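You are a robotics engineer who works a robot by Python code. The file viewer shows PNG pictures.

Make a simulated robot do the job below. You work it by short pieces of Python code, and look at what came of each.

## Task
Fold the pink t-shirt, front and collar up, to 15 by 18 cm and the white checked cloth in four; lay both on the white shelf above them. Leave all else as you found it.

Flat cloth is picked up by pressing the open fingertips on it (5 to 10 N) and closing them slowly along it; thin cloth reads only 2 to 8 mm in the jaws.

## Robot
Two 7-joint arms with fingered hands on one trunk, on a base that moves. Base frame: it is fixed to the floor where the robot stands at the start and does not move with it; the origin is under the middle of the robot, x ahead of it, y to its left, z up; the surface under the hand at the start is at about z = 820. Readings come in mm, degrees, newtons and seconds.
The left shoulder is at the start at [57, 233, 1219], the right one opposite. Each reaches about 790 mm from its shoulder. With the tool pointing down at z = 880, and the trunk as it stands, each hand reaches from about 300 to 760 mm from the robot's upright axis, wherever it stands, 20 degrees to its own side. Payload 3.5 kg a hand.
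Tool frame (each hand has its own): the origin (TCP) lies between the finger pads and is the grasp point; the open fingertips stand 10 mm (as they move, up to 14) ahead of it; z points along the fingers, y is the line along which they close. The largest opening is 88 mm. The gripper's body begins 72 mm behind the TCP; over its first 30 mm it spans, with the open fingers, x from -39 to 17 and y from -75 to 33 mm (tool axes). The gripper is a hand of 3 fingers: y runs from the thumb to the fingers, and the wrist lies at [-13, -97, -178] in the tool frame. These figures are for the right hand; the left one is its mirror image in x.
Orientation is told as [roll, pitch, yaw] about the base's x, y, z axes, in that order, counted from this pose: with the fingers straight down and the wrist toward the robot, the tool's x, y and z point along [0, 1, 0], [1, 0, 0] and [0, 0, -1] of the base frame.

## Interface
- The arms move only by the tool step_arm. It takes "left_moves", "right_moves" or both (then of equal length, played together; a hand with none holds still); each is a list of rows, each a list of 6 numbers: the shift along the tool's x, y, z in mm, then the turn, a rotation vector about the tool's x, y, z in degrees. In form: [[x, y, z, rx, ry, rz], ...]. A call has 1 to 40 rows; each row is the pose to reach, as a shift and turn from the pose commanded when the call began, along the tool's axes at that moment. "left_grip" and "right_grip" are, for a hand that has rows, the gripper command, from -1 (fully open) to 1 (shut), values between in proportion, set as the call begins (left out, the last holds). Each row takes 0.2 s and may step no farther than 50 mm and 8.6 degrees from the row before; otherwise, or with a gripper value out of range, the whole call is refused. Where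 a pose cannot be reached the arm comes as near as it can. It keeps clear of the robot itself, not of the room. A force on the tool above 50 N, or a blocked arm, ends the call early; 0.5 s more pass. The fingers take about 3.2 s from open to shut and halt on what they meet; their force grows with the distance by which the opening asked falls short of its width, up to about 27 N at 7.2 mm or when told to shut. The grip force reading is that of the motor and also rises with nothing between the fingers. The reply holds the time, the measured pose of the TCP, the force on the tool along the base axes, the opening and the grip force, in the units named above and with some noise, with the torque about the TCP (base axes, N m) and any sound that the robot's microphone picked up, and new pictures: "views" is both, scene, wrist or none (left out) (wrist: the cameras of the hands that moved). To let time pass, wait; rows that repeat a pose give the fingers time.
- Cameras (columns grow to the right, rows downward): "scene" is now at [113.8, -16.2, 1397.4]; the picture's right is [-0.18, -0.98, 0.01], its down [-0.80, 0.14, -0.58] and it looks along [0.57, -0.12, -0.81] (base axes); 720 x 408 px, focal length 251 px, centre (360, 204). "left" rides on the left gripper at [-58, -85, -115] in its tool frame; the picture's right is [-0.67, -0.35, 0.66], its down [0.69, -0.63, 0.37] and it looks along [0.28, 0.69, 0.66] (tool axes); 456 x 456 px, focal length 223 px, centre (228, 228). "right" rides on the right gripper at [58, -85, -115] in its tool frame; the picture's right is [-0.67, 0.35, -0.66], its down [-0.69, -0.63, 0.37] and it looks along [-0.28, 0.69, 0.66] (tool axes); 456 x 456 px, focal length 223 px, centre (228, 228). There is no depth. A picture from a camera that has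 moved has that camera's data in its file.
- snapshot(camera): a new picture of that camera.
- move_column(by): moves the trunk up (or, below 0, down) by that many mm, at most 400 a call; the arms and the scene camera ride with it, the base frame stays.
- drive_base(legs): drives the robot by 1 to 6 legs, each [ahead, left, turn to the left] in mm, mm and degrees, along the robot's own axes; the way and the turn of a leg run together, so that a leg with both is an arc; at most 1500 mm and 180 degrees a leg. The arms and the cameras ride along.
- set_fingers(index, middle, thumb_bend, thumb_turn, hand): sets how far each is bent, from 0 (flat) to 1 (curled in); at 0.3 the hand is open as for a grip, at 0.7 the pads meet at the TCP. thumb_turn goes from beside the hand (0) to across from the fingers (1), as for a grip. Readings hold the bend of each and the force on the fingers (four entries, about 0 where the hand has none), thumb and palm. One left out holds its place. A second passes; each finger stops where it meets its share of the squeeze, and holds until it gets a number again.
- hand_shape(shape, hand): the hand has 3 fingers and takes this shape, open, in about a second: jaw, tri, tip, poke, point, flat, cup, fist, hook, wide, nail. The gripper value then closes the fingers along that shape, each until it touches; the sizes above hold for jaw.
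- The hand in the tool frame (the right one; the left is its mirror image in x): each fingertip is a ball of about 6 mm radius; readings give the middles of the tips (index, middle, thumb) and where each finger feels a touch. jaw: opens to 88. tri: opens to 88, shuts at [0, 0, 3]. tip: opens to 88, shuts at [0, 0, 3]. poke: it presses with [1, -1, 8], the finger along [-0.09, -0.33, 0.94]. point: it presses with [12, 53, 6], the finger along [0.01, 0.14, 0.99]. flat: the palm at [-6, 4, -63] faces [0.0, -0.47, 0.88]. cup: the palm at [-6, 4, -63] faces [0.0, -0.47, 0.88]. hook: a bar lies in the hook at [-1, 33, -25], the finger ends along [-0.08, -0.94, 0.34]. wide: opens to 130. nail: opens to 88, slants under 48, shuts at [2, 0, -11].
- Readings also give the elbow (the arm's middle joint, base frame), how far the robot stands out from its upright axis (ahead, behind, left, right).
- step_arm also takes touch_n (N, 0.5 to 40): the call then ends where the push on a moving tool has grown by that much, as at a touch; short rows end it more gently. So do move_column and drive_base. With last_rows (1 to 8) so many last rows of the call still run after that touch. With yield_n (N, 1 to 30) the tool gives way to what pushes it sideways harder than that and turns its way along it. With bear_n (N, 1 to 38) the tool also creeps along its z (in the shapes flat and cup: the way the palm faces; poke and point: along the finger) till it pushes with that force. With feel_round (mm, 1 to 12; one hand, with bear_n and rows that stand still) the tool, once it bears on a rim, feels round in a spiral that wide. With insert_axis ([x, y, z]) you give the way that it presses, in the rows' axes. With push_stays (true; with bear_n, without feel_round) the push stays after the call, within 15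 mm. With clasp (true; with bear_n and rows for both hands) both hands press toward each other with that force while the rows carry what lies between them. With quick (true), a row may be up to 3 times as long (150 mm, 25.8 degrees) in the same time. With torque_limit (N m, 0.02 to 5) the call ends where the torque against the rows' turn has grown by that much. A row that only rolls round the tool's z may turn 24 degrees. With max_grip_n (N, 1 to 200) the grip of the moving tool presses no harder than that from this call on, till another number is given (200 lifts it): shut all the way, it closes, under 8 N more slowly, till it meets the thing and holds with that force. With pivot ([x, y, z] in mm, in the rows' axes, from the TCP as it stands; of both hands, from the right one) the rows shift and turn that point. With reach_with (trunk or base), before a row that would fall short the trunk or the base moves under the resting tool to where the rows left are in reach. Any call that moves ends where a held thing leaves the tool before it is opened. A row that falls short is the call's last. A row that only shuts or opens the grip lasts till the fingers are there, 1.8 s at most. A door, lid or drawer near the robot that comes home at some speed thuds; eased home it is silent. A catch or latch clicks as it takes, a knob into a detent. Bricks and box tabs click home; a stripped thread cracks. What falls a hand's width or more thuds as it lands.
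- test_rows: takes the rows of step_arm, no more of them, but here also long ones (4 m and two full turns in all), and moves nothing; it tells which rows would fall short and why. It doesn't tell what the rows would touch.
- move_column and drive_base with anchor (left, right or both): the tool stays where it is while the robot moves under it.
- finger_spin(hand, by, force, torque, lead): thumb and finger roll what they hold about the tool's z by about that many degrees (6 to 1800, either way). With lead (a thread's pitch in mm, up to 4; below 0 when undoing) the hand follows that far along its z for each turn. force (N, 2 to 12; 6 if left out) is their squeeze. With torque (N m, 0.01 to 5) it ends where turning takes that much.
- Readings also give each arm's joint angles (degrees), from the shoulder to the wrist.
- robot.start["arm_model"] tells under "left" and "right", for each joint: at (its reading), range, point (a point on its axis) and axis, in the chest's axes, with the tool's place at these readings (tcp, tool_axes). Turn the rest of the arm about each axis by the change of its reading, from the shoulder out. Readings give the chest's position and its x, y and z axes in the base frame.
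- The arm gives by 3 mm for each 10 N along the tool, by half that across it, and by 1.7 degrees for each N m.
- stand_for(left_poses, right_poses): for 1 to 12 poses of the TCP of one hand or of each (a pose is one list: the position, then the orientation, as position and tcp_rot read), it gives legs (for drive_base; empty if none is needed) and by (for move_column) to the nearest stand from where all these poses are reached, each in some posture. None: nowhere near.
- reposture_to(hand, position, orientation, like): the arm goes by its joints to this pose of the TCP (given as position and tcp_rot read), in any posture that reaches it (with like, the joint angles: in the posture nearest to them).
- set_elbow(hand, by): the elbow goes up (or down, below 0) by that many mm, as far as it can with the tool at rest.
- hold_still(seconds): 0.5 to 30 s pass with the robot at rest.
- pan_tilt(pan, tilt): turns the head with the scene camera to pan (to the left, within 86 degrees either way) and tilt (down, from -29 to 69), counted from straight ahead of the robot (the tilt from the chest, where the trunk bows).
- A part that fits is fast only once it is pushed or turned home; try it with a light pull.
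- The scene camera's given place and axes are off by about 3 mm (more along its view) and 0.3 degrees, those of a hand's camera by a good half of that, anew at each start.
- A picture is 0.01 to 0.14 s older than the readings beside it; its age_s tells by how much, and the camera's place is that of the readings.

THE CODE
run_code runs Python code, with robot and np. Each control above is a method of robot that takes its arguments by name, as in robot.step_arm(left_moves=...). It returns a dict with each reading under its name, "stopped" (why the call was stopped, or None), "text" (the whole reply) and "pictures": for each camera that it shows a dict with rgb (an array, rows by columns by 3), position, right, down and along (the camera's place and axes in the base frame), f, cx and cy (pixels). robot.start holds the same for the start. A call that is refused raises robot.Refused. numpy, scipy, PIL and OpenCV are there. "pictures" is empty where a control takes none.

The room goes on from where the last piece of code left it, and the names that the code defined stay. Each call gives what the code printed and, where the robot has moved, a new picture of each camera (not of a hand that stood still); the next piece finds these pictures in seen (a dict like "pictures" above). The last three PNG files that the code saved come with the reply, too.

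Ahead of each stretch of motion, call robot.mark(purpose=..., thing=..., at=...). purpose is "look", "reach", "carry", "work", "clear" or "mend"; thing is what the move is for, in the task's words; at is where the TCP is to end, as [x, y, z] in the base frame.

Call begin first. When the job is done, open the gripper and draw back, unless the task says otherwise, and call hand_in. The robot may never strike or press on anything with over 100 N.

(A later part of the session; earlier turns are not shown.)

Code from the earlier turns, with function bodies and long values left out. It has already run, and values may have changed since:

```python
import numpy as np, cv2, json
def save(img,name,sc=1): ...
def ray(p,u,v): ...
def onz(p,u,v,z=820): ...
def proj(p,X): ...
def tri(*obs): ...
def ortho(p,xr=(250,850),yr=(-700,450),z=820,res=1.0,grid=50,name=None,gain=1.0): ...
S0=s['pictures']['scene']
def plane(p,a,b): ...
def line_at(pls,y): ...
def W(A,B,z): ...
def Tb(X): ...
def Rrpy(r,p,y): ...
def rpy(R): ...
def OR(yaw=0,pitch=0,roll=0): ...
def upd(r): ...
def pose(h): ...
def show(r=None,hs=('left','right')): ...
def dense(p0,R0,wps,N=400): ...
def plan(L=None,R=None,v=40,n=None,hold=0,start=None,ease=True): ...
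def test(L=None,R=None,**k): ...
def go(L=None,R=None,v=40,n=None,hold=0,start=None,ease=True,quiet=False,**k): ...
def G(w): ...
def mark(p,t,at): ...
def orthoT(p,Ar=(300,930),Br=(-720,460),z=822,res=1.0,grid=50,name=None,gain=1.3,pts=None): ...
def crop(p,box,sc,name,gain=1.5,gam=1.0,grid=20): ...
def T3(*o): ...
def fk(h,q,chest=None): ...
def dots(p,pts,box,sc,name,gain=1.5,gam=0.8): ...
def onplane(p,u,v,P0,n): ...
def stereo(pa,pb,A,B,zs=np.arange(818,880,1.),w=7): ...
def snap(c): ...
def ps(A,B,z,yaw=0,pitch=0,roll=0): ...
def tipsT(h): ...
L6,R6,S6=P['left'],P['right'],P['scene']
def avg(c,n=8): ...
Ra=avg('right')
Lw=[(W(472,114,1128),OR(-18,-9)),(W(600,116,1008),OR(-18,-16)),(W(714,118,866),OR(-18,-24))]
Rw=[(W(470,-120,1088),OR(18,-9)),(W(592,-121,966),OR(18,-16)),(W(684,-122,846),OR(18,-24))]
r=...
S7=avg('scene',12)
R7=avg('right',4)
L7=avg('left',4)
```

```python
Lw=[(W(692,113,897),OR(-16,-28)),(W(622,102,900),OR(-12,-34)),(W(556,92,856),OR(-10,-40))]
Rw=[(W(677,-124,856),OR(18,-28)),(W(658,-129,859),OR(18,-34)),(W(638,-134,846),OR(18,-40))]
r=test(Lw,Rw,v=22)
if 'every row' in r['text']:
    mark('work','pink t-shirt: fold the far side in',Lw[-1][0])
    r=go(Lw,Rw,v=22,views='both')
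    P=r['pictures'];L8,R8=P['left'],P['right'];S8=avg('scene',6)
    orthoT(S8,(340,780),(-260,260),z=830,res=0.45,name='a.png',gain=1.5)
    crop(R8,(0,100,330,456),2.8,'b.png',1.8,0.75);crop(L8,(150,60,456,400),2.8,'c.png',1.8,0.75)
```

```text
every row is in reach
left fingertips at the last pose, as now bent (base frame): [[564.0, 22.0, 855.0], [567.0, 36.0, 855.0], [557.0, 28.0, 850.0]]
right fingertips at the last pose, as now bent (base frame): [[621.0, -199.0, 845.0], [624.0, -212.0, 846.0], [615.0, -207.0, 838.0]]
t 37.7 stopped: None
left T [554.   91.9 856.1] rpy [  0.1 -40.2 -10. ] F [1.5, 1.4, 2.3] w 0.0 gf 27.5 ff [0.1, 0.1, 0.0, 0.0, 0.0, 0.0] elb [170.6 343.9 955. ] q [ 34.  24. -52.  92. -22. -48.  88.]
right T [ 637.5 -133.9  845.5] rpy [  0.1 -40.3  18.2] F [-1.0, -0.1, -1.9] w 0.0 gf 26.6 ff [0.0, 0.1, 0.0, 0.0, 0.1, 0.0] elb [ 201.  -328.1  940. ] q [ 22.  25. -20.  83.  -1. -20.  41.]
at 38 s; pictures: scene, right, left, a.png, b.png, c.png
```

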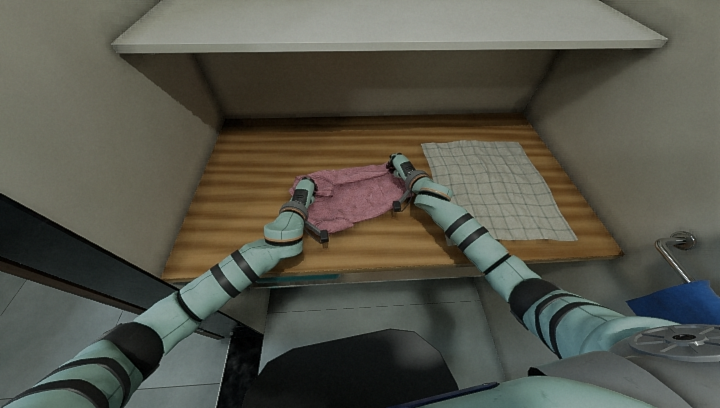

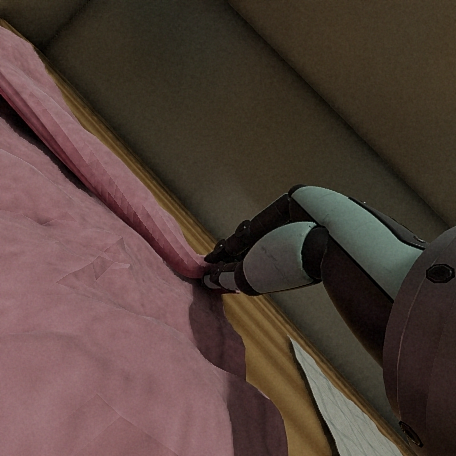

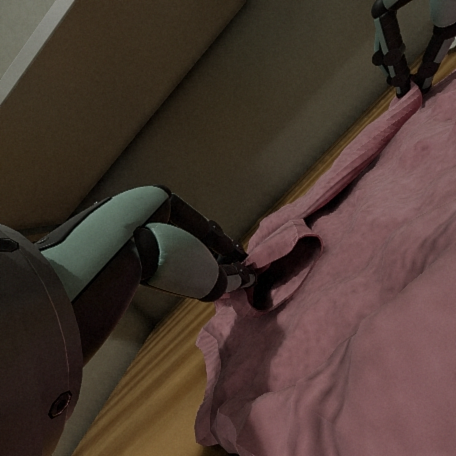

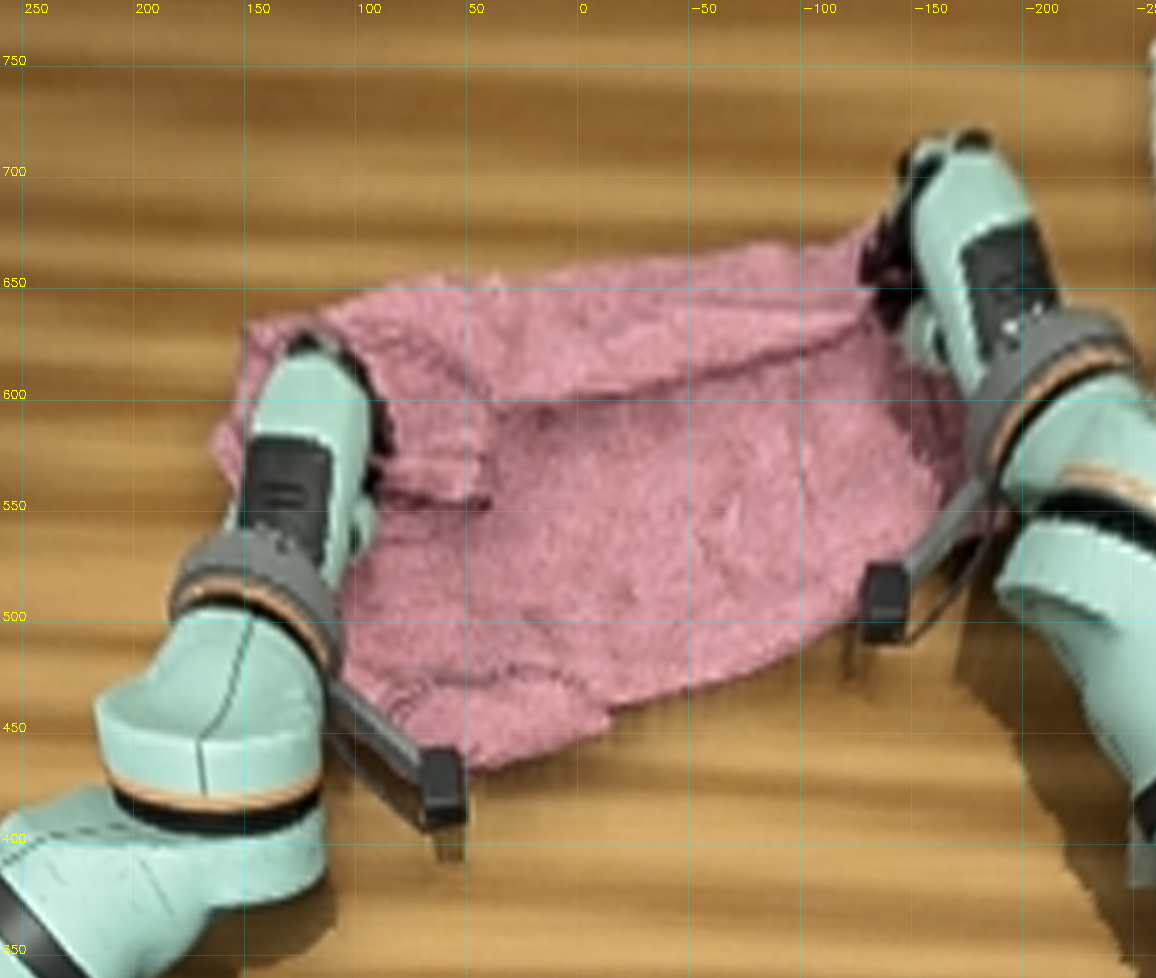

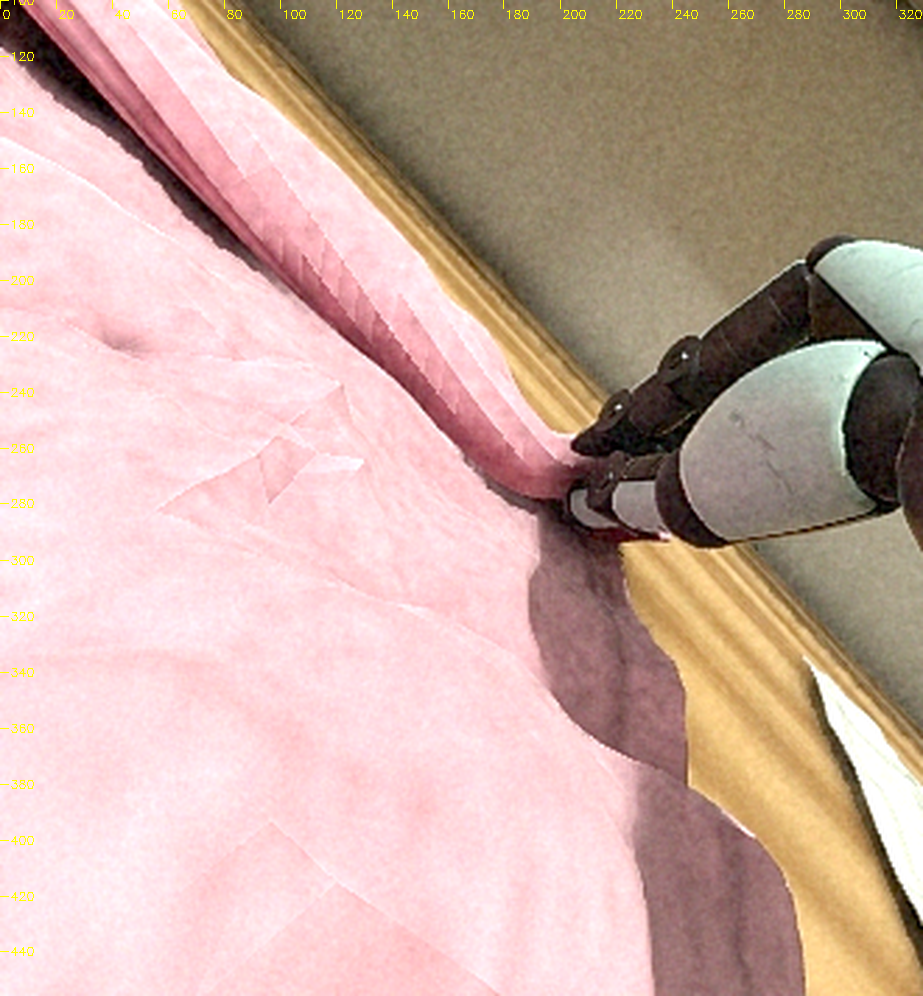

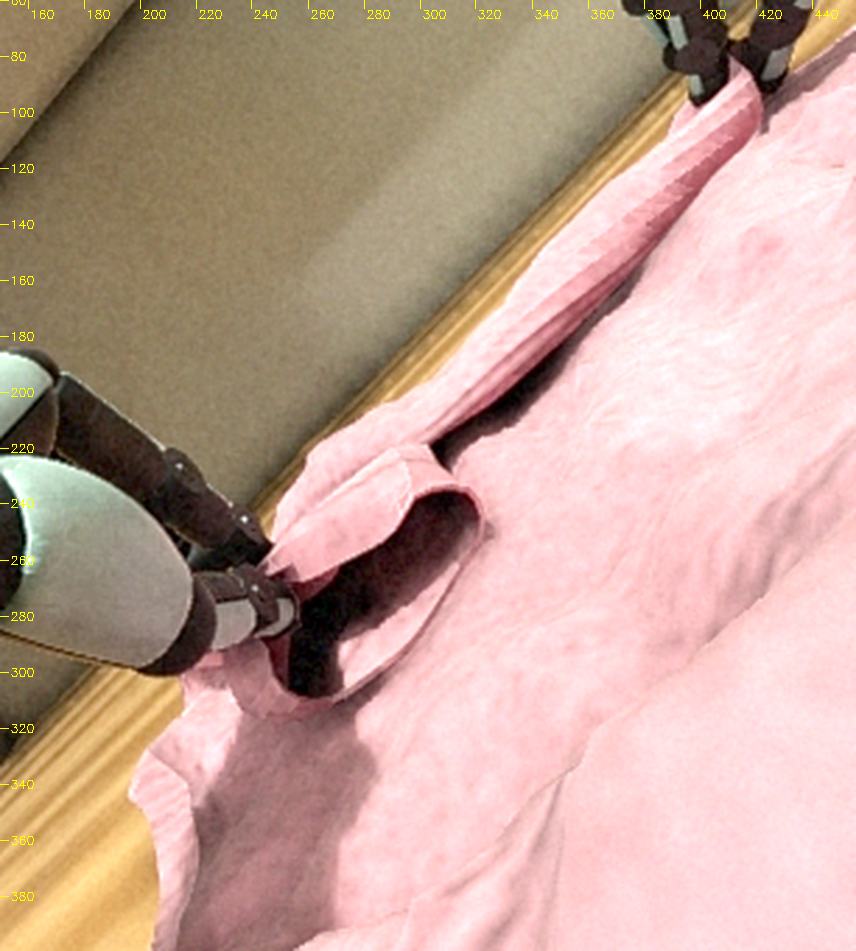

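```python
Lw=[(W(554,92,858),OR(-10,-40))];Rw=[(W(637,-134,851),OR(18,-40))]
mark('clear','pink t-shirt',W(560,-190,930))
r=go(Lw,Rw,n=3,left_grip=G(30),right_grip=G(30),views='none',quiet=True)
Lw=[(W(538,95,872),OR(-10,-38)),(W(470,125,930),OR(-10,-18))]
Rw=[(W(622,-139,864),OR(18,-38)),(W(540,-225,915),OR(40,-30))]
r=go(Lw,Rw,v=28,views='both')
P=r['pictures'];L9,R9=P['left'],P['right'];S9=avg('scene',6)
orthoT(S9,(380,720),(-260,220),z=832,res=0.4,name='a.png',gain=1.5)
crop(R9,(0,60,330,400),2.8,'b.png',1.7,0.8);crop(L9,(150,60,456,400),2.8,'c.png',1.7,0.8)
```

```text
t 41.3 stopped: None
left T [470.5 125.9 930.4] rpy [  0.  -17.6 -10. ] F [-0.4, 0.3, 1.3] w 32.0 gf 0.1 ff [0.0, 0.0, 0.0, 0.0, 0.1, 0.1] elb [177.7 396.  989. ] q [ 36.  34. -44. 121.  34. -88.  76.]
right T [ 539.6 -224.4  916. ] rpy [ -0.2 -29.7  40.1] F [-0.1, 0.2, -1.3] w 29.9 gf 0.0 ff [0.1, 0.0, 0.0, 0.0, 0.1, 0.0] elb [ 197.8 -500.6 1133. ] q [ 29.  78. -48. 107.  40.  -4.  35.]
at 41 s; pictures: scene, right, left, a.png, b.png, c.png
```

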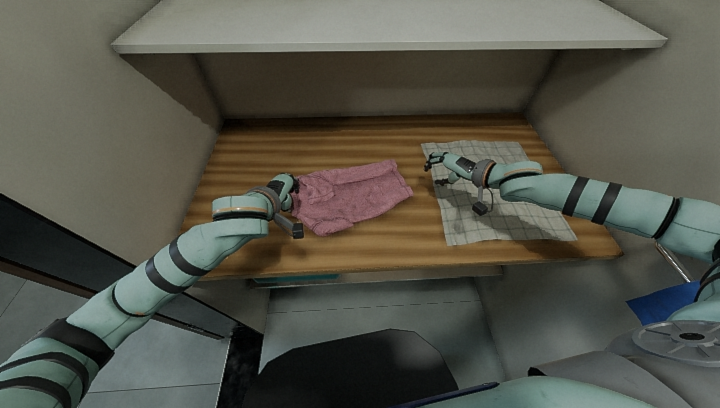

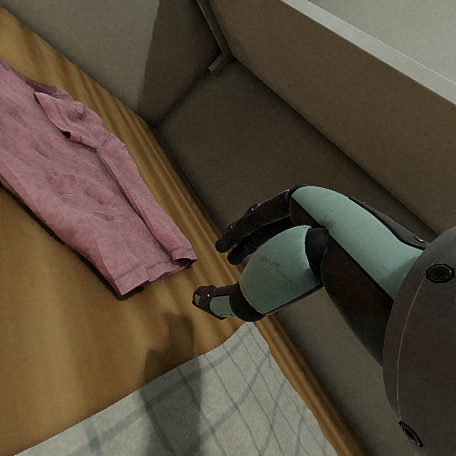

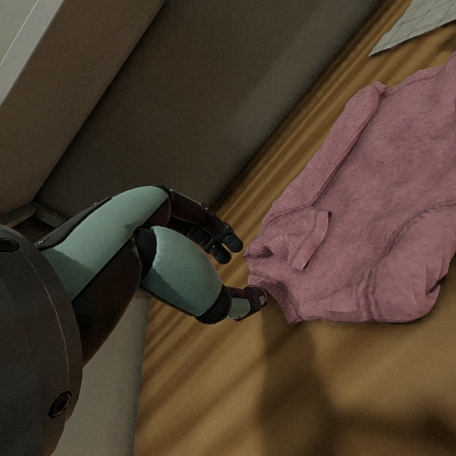

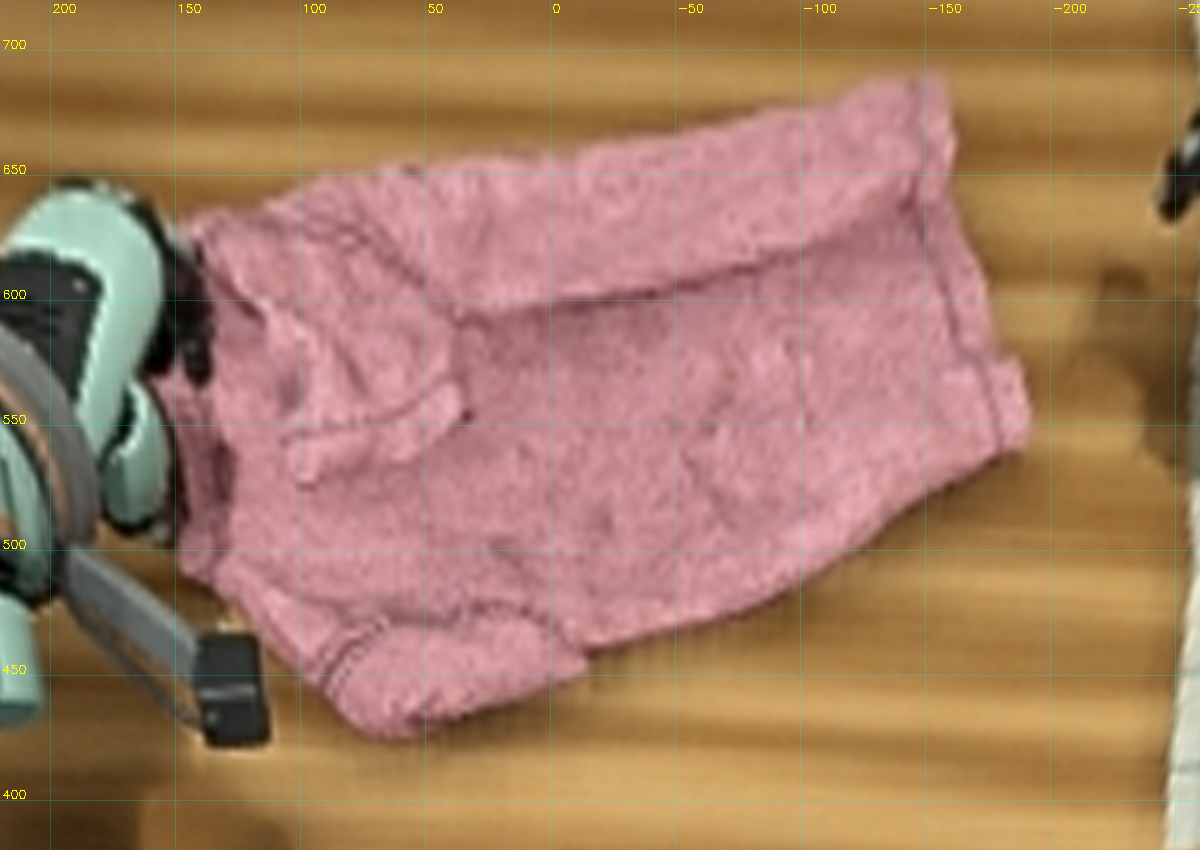

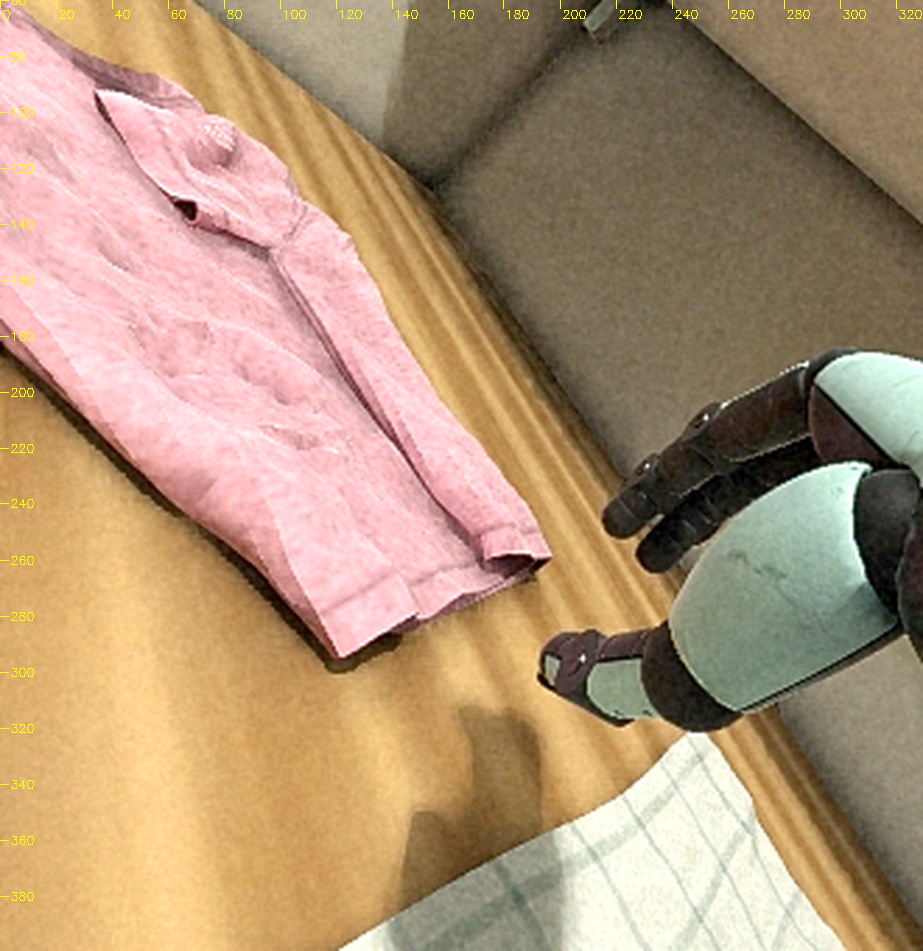

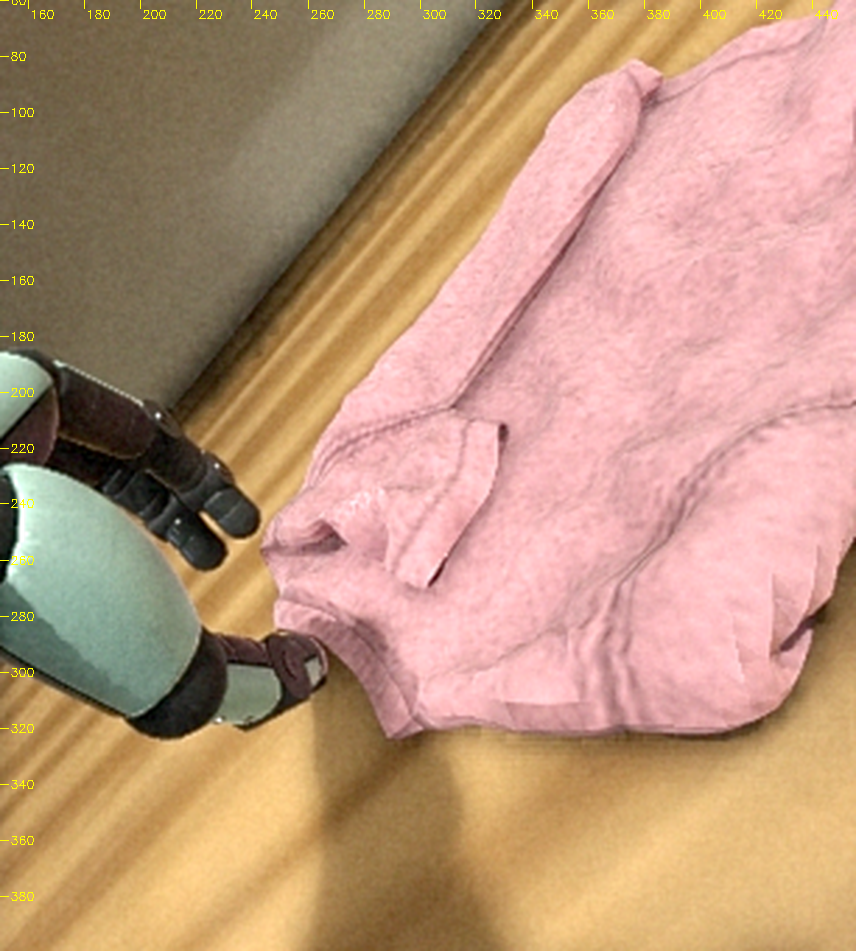

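```python
L9=avg('left',3);R9=avg('right',3)
orthoT(L9,(400,720),(-220,200),z=834,res=0.35,name='a.png',gain=1.7)
orthoT(R9,(400,720),(-220,200),z=834,res=0.35,name='b.png',gain=1.7)
crop(R9,(90,225,210,310),10,'c.png',1.7,0.8,grid=10)
```

```text
at 41 s; pictures: a.png, b.png, c.png
```

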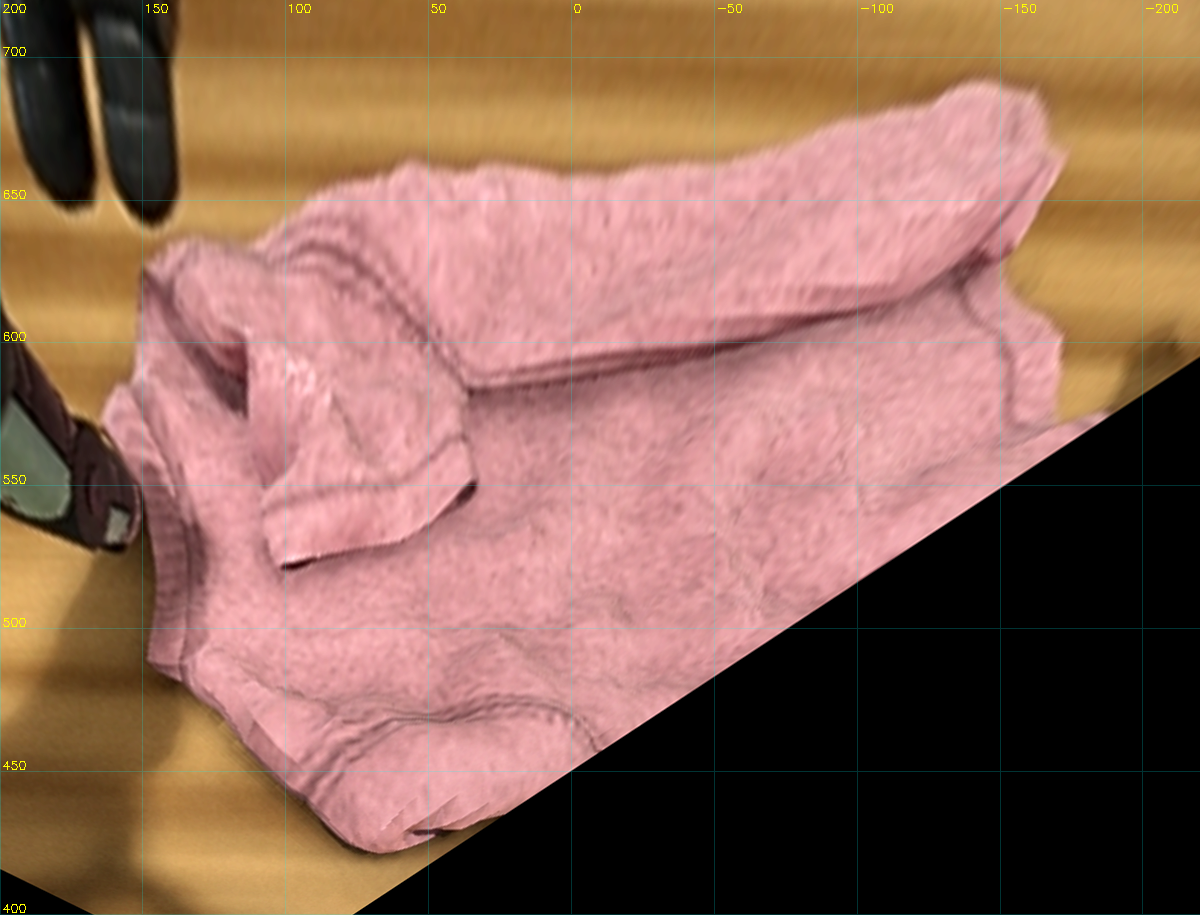

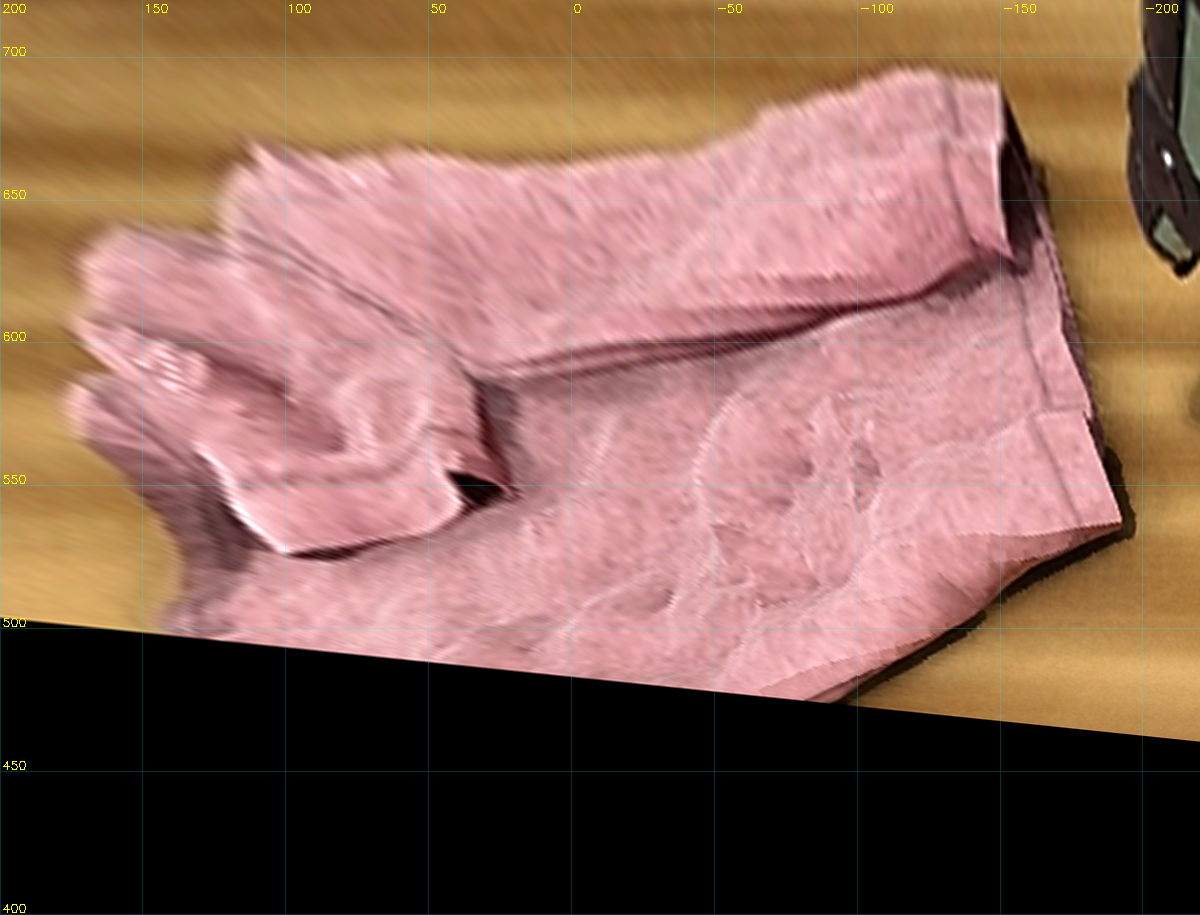

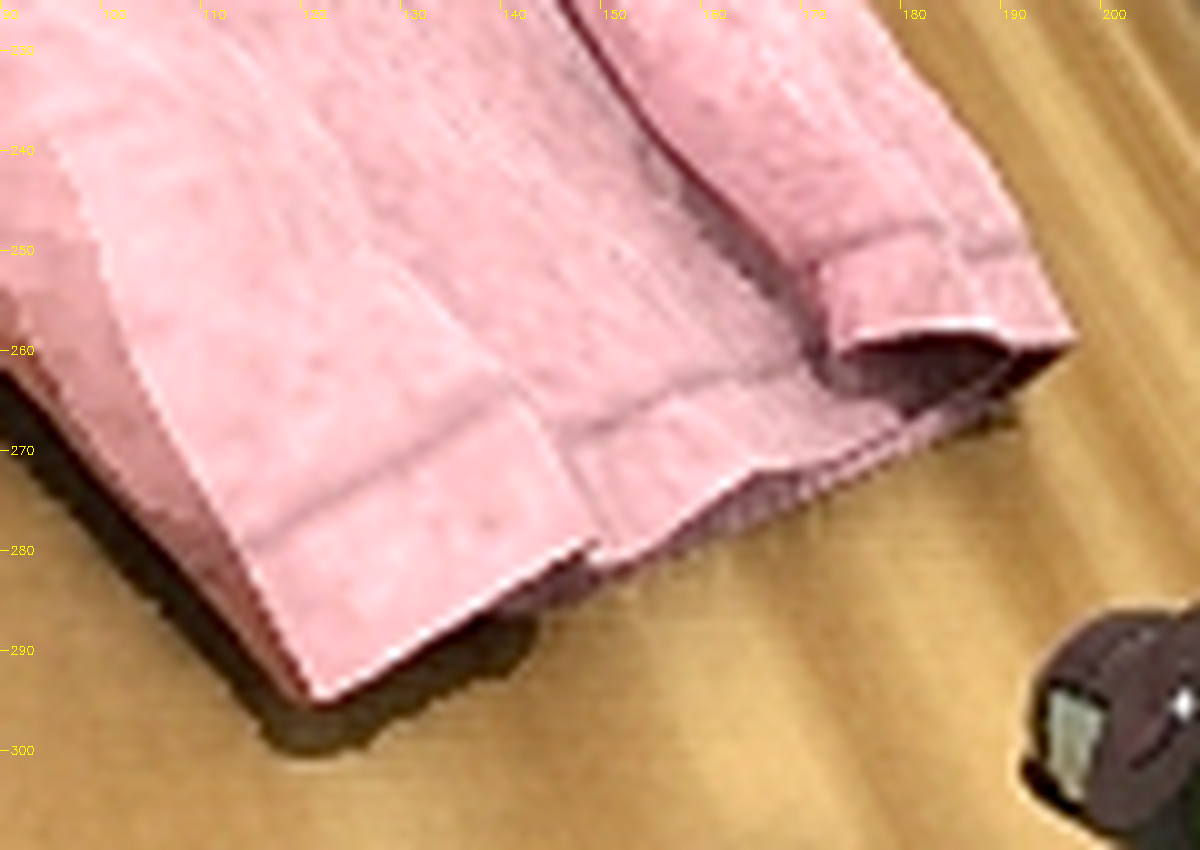

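```python
print('rail flange',onplane(S0,682,240,(0,-697,0),(0,1,0)),'bend',onplane(S0,659,243,(0,-630,0),(0,1,0)),'blue',onplane(S0,627,301,(0,-630,0),(0,1,0)),onplane(S0,707,281,(0,-630,0),(0,1,0)))
print('near hem tip',T3((R9,122,295),(S9,413,195)),'step',T3((R9,149,279),(S9,410,186)))
print('far hem fold',T3((R9,197,259),(S9,396,160)),'flap corner',T3((R9,175,260),(L9,386,88)))
print('armpit',T3((R9,98,149),(L9,312,206)),'sleeve',T3((R9,34,92),(L9,303,270)),T3((R9,69,137),(L9,330,212)))
Rw=[(W(548,-232,866),OR(72,-48))]
test(None,Rw)
```

```text
rail flange [ 316.  -697.   938.1] bend [ 308.2 -630.   947.2] blue [ 229.7 -630.   812.2] [ 223.2 -630.   967.8]
near hem tip (array([ 543.5, -190.2,  830.1]), [1.4, 1.4]) step (array([ 567.7, -183.6,  841.7]), [1.5, 1.5])
far hem fold (array([ 672.4, -157.6,  843.8]), [1.9, 1.9]) flap corner (array([ 633.4, -153.6,  833.7]), [0.3, 0.3])
armpit (array([588.6,  35.3, 832.8]), [2.9, 2.9]) sleeve (array([525.1, 102.5, 832.7]), [1.7, 1.7]) (array([552.4,  33.3, 832.3]), [0.1, 0.1])
every row is in reach
right fingertips at the last pose, as now bent (base frame): [[520.0, -277.0, 879.0], [533.0, -283.0, 879.0], [512.0, -305.0, 847.0]]
at 41 s; pictures: scene
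```

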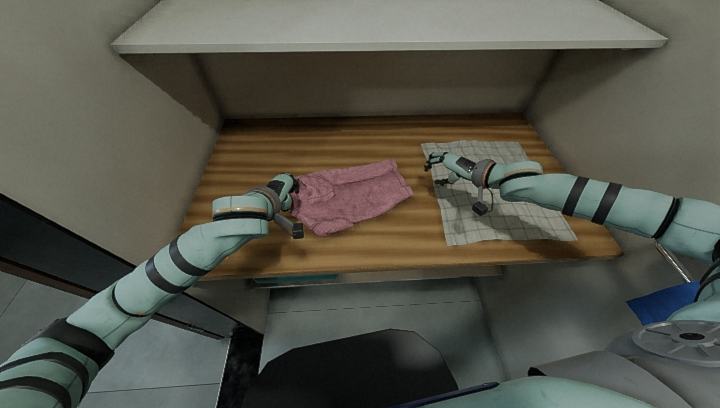

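```python
Rw=[(W(530,-226,864),OR(56,-48))]
Lw=[(W(425,82,880),OR(-12,-30))]
r=test(Lw,Rw)
if 'every row' in r['text']:
    mark('reach','pink t-shirt: near hem corner and sleeve',W(548,-180,835))
    r=go(Lw,Rw,v=28,views='both')
    P=r['pictures'];L10,R10=avg('left',3),avg('right',3);S10=P['scene']
    crop(R10,(40,140,260,320),5.5,'a.png',1.8,0.75,grid=10);crop(L10,(200,150,456,400),4,'b.png',1.8,0.75)
```

```text
every row is in reach
left fingertips at the last pose, as now bent (base frame): [[448.0, 21.0, 888.0], [453.0, 34.0, 888.0], [414.0, 38.0, 868.0]]
right fingertips at the last pose, as now bent (base frame): [[507.0, -270.0, 877.0], [518.0, -279.0, 877.0], [492.0, -295.0, 845.0]]
t 43.0 stopped: None
left T [425.1  81.5 879.9] rpy [  0.2 -30.  -12.1] F [1.3, 1.1, 1.7] w 32.0 gf 0.1 ff [0.0, 0.1, 0.0, 0.0, 0.0, 0.0] elb [122.  381.5 949. ] q [ 25.  31. -56. 121.  -1. -74.  82.]
right T [ 529.7 -225.9  863.3] rpy [  0.5 -48.1  55.5] F [-0.7, -1.0, -1.2] w 29.9 gf 0.0 ff [0.1, 0.0, 0.0, 0.0, 0.0, 0.0] elb [ 215.2 -476.3 1088. ] q [ 32.  68. -62.  81.  16.  47.  23.]
at 43 s; pictures: scene, right, left, a.png, b.png
```

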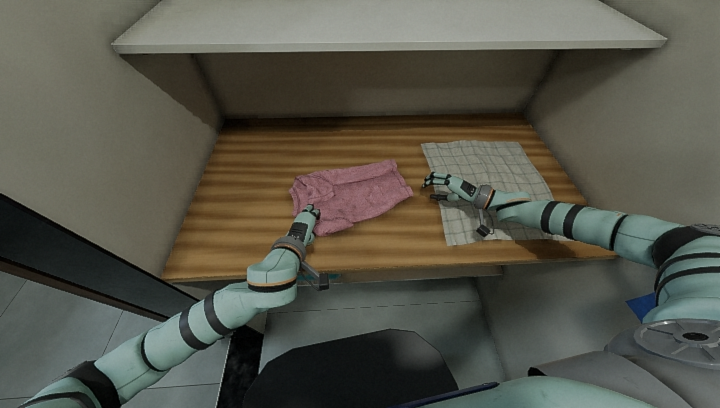

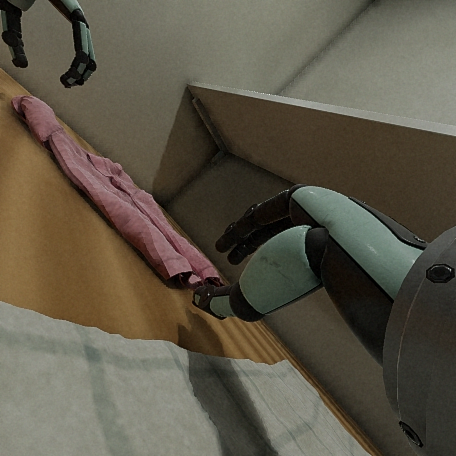

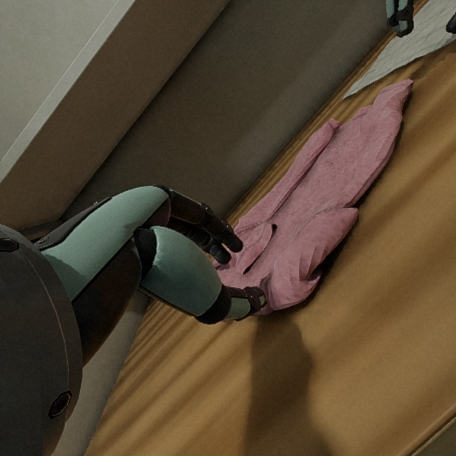

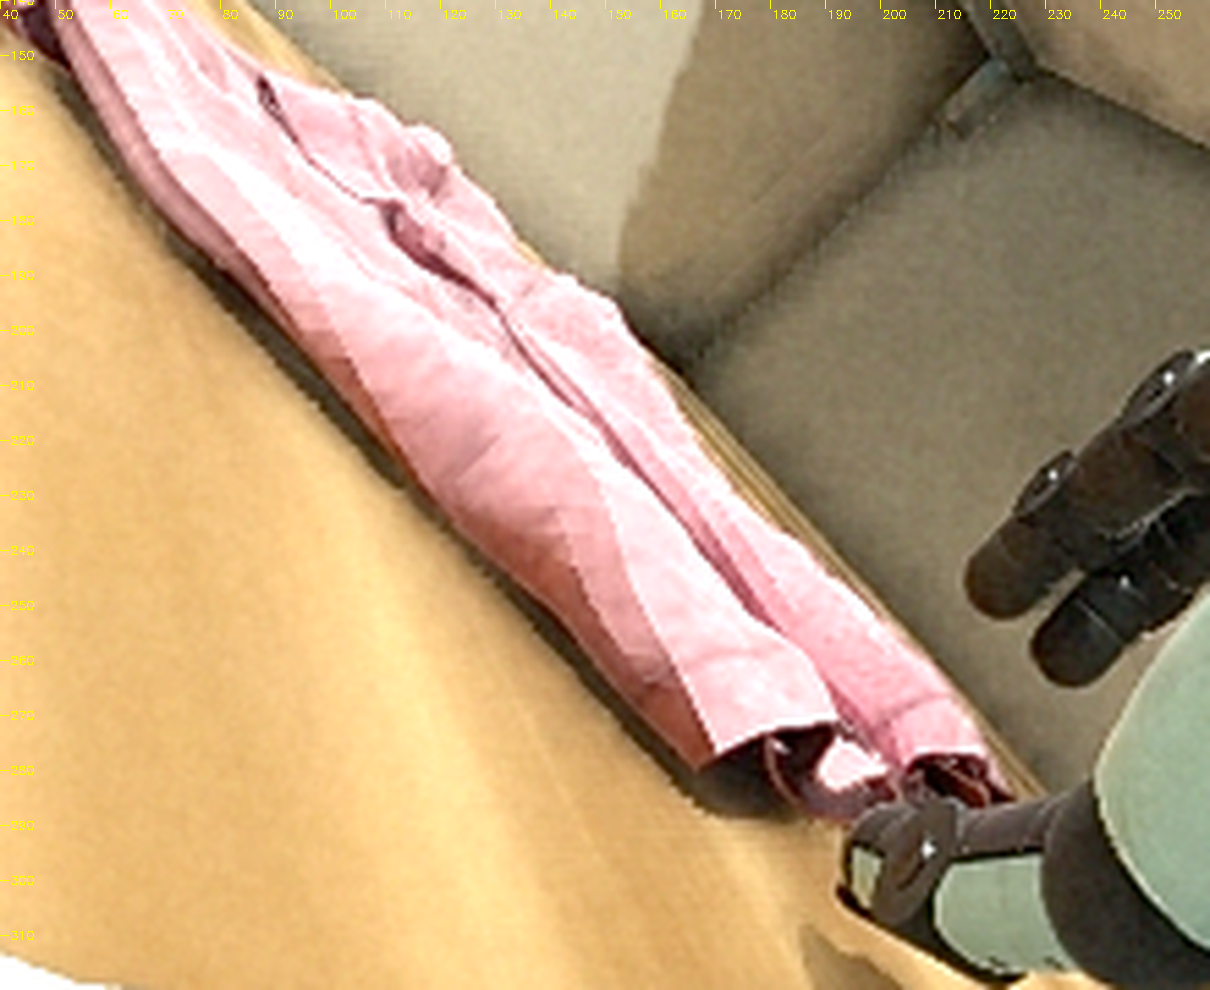

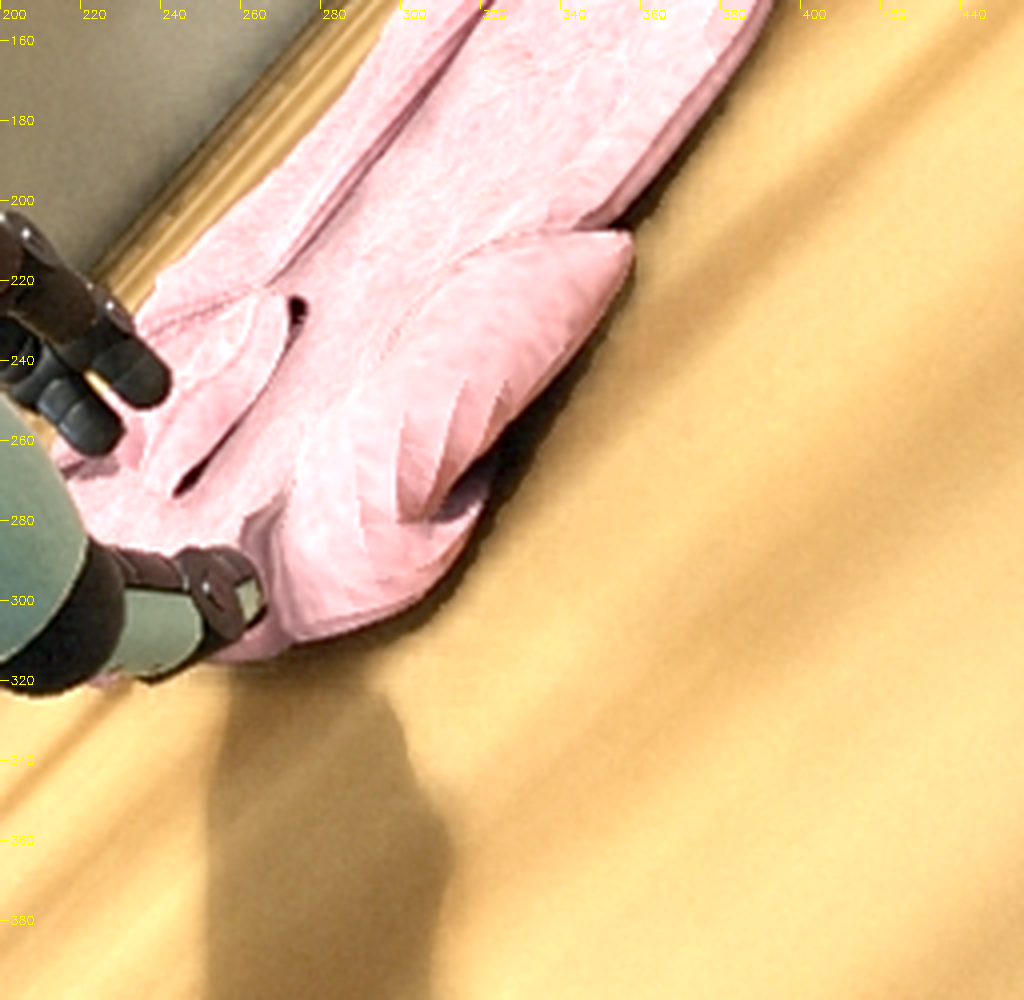

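```python
R10=avg('right',10)
crop(R10,(150,255,230,305),15,'a.png',2.0,0.6,grid=10)
crop(R10,(0,80,90,180),9,'b.png',1.9,0.7,grid=10)
print(T3((R10,170,277),(R9,122,295)),T3((R10,191,271),(R9,149,279)))
for uv in[(167,280),(180,274),(186,285),(192,289)]: print(uv,onplane(R10,*uv,(543,-190,830),(0.25,-0.97,0)),Tb(onz(R10,*uv,824)))
print('sleeve',T3((L10,358,208),(S9,353.5,225)),T3((L10,308,279),(L9,430,291)),T3((L10,322,275),(L9,440,282)))
```

```text
(array([ 542.6, -189.7,  829. ]), [0.1, 0.1]) (array([ 566.6, -182.6,  840.3]), [0.5, 0.5])
(167, 280) [ 541.7 -190.3  825.9] [ 546.8 -185.8  824. ]
(180, 274) [ 551.1 -187.9  834.6] [ 588.3 -156.9  824. ]
(186, 285) [ 577.  -181.2  825.8] [ 583.  -176.7  824. ]
(192, 289) [ 595.7 -176.4  823. ] [ 592. -179.  824.]
sleeve (array([457. , -16.3, 824.9]), [1.1, 1.1]) (array([430.2,  54.3, 831.6]), [0.3, 0.3]) (array([433.8,  44.5, 822.9]), [0.9, 0.9])
at 43 s; pictures: a.png, b.png
```

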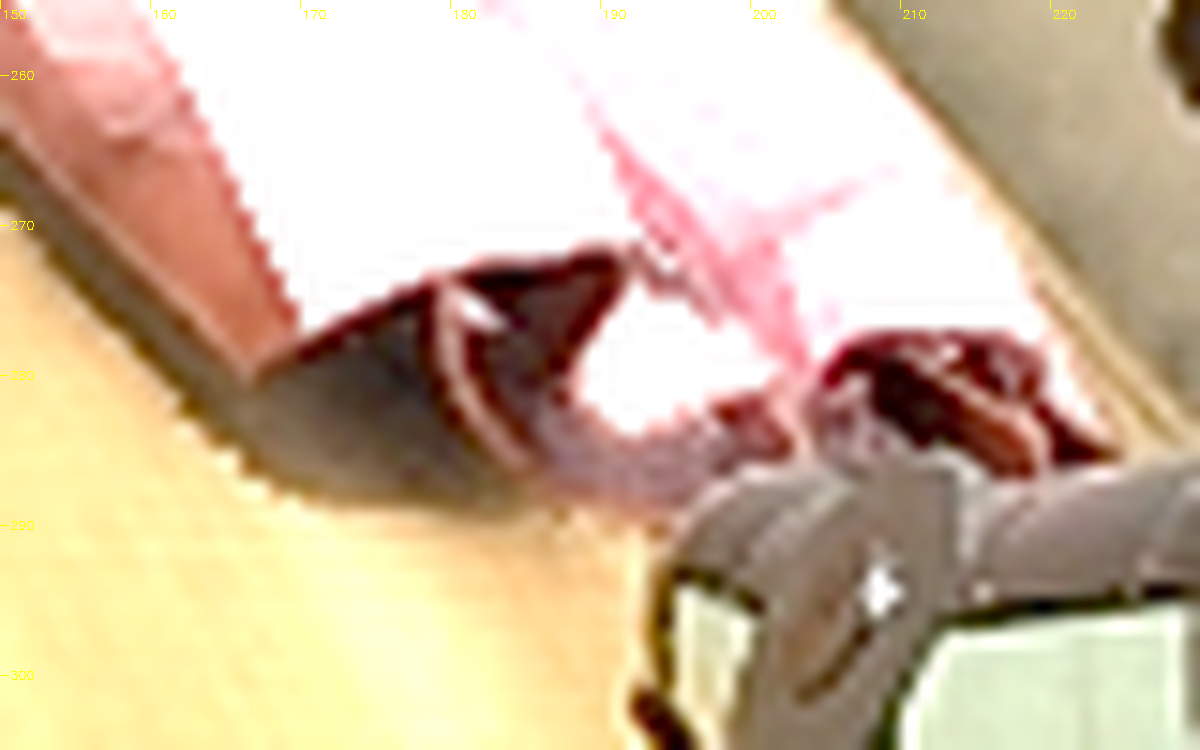

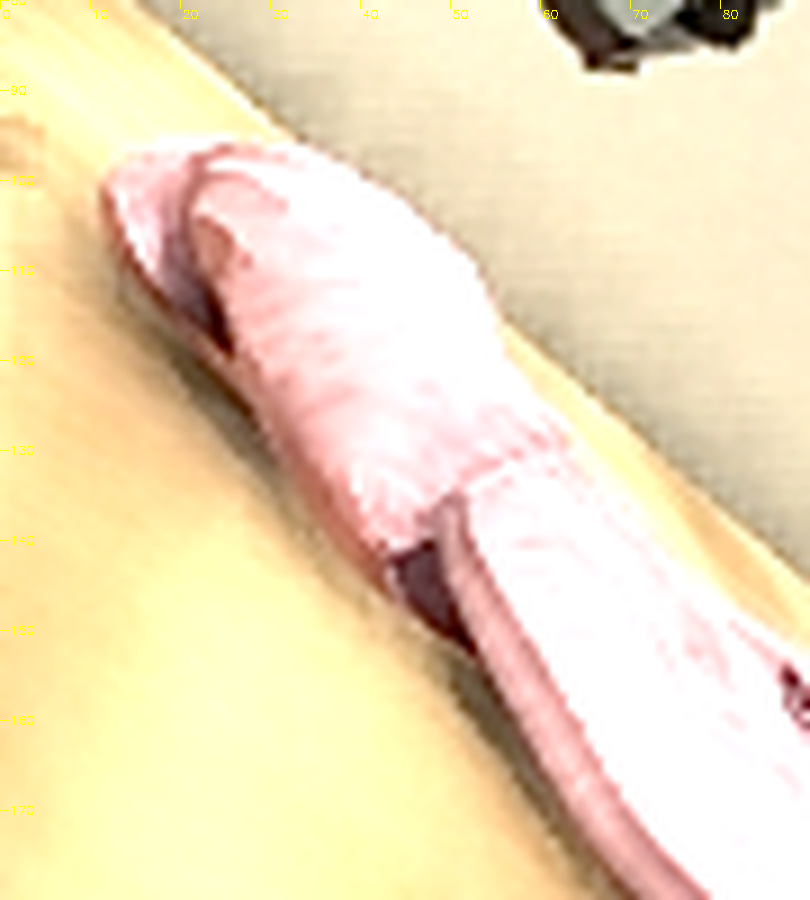

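```python
Lw=[(W(434,68,875),OR(-2,-16)),(W(440,58,860),OR(8,-3)),(W(440,58,835),OR(10,0))]
Rw=[(W(512,-170,880),OR(44,-26)),(W(501,-100,860),OR(32,-4)),(W(501,-97,835),OR(30,0))]
r=test(Lw,Rw,v=32)
if 'every row' in r['text']:
    mark('reach','pink t-shirt: near sleeve and side',W(501,-97,832))
    r=go(Lw,Rw,v=32,left_grip=G(36),right_grip=G(26),views='both')
    P=r['pictures'];L11,R11=P['left'],P['right']
    print(tipsT('left'),tipsT('right'))
    crop(L11,(180,160,380,360),4,'a.png',1.8,0.7);crop(R11,(100,160,300,360),4,'b.png',1.8,0.7)
```

```text
every row is in reach
left fingertips at the last pose, as now bent (base frame): [[464.0, 3.0, 833.0], [464.0, 17.0, 833.0], [422.0, 5.0, 834.0]]
right fingertips at the last pose, as now bent (base frame): [[504.0, -142.0, 832.0], [509.0, -154.0, 832.0], [466.0, -163.0, 832.0]]
t 45.4 stopped: None
left T [440.5  57.9 835.3] rpy [-0.3 -0.2 10.2] F [0.1, 1.0, 1.5] w 36.8 gf 0.1 ff [0.1, 0.1, 0.1, 0.0, 0.0, 0.0] elb [173.3 276.8 940. ] q [  33.   10.  -47.  102.   32. -113.   97.]
right T [500.7 -97.3 834.8] rpy [ 0.  -0.1 30. ] F [0.1, 0.1, -1.4] w 25.8 gf 0.1 ff [0.1, 0.0, 0.1, 0.1, 0.0, 0.1] elb [ 277.1 -402.8 1051. ] q [ 43.  50. -56. 107.  52. -66.  61.]
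[[463.7  57.9 832.4]
 [462.1  70.8 832.5]
 [415.8  52.8 833.5]] [[ 515.   -83.6  831.8]
 [ 522.   -95.5  831.4]
 [ 483.8 -107.4  832.4]]
at 45 s; pictures: scene, right, left, a.png, b.png
```

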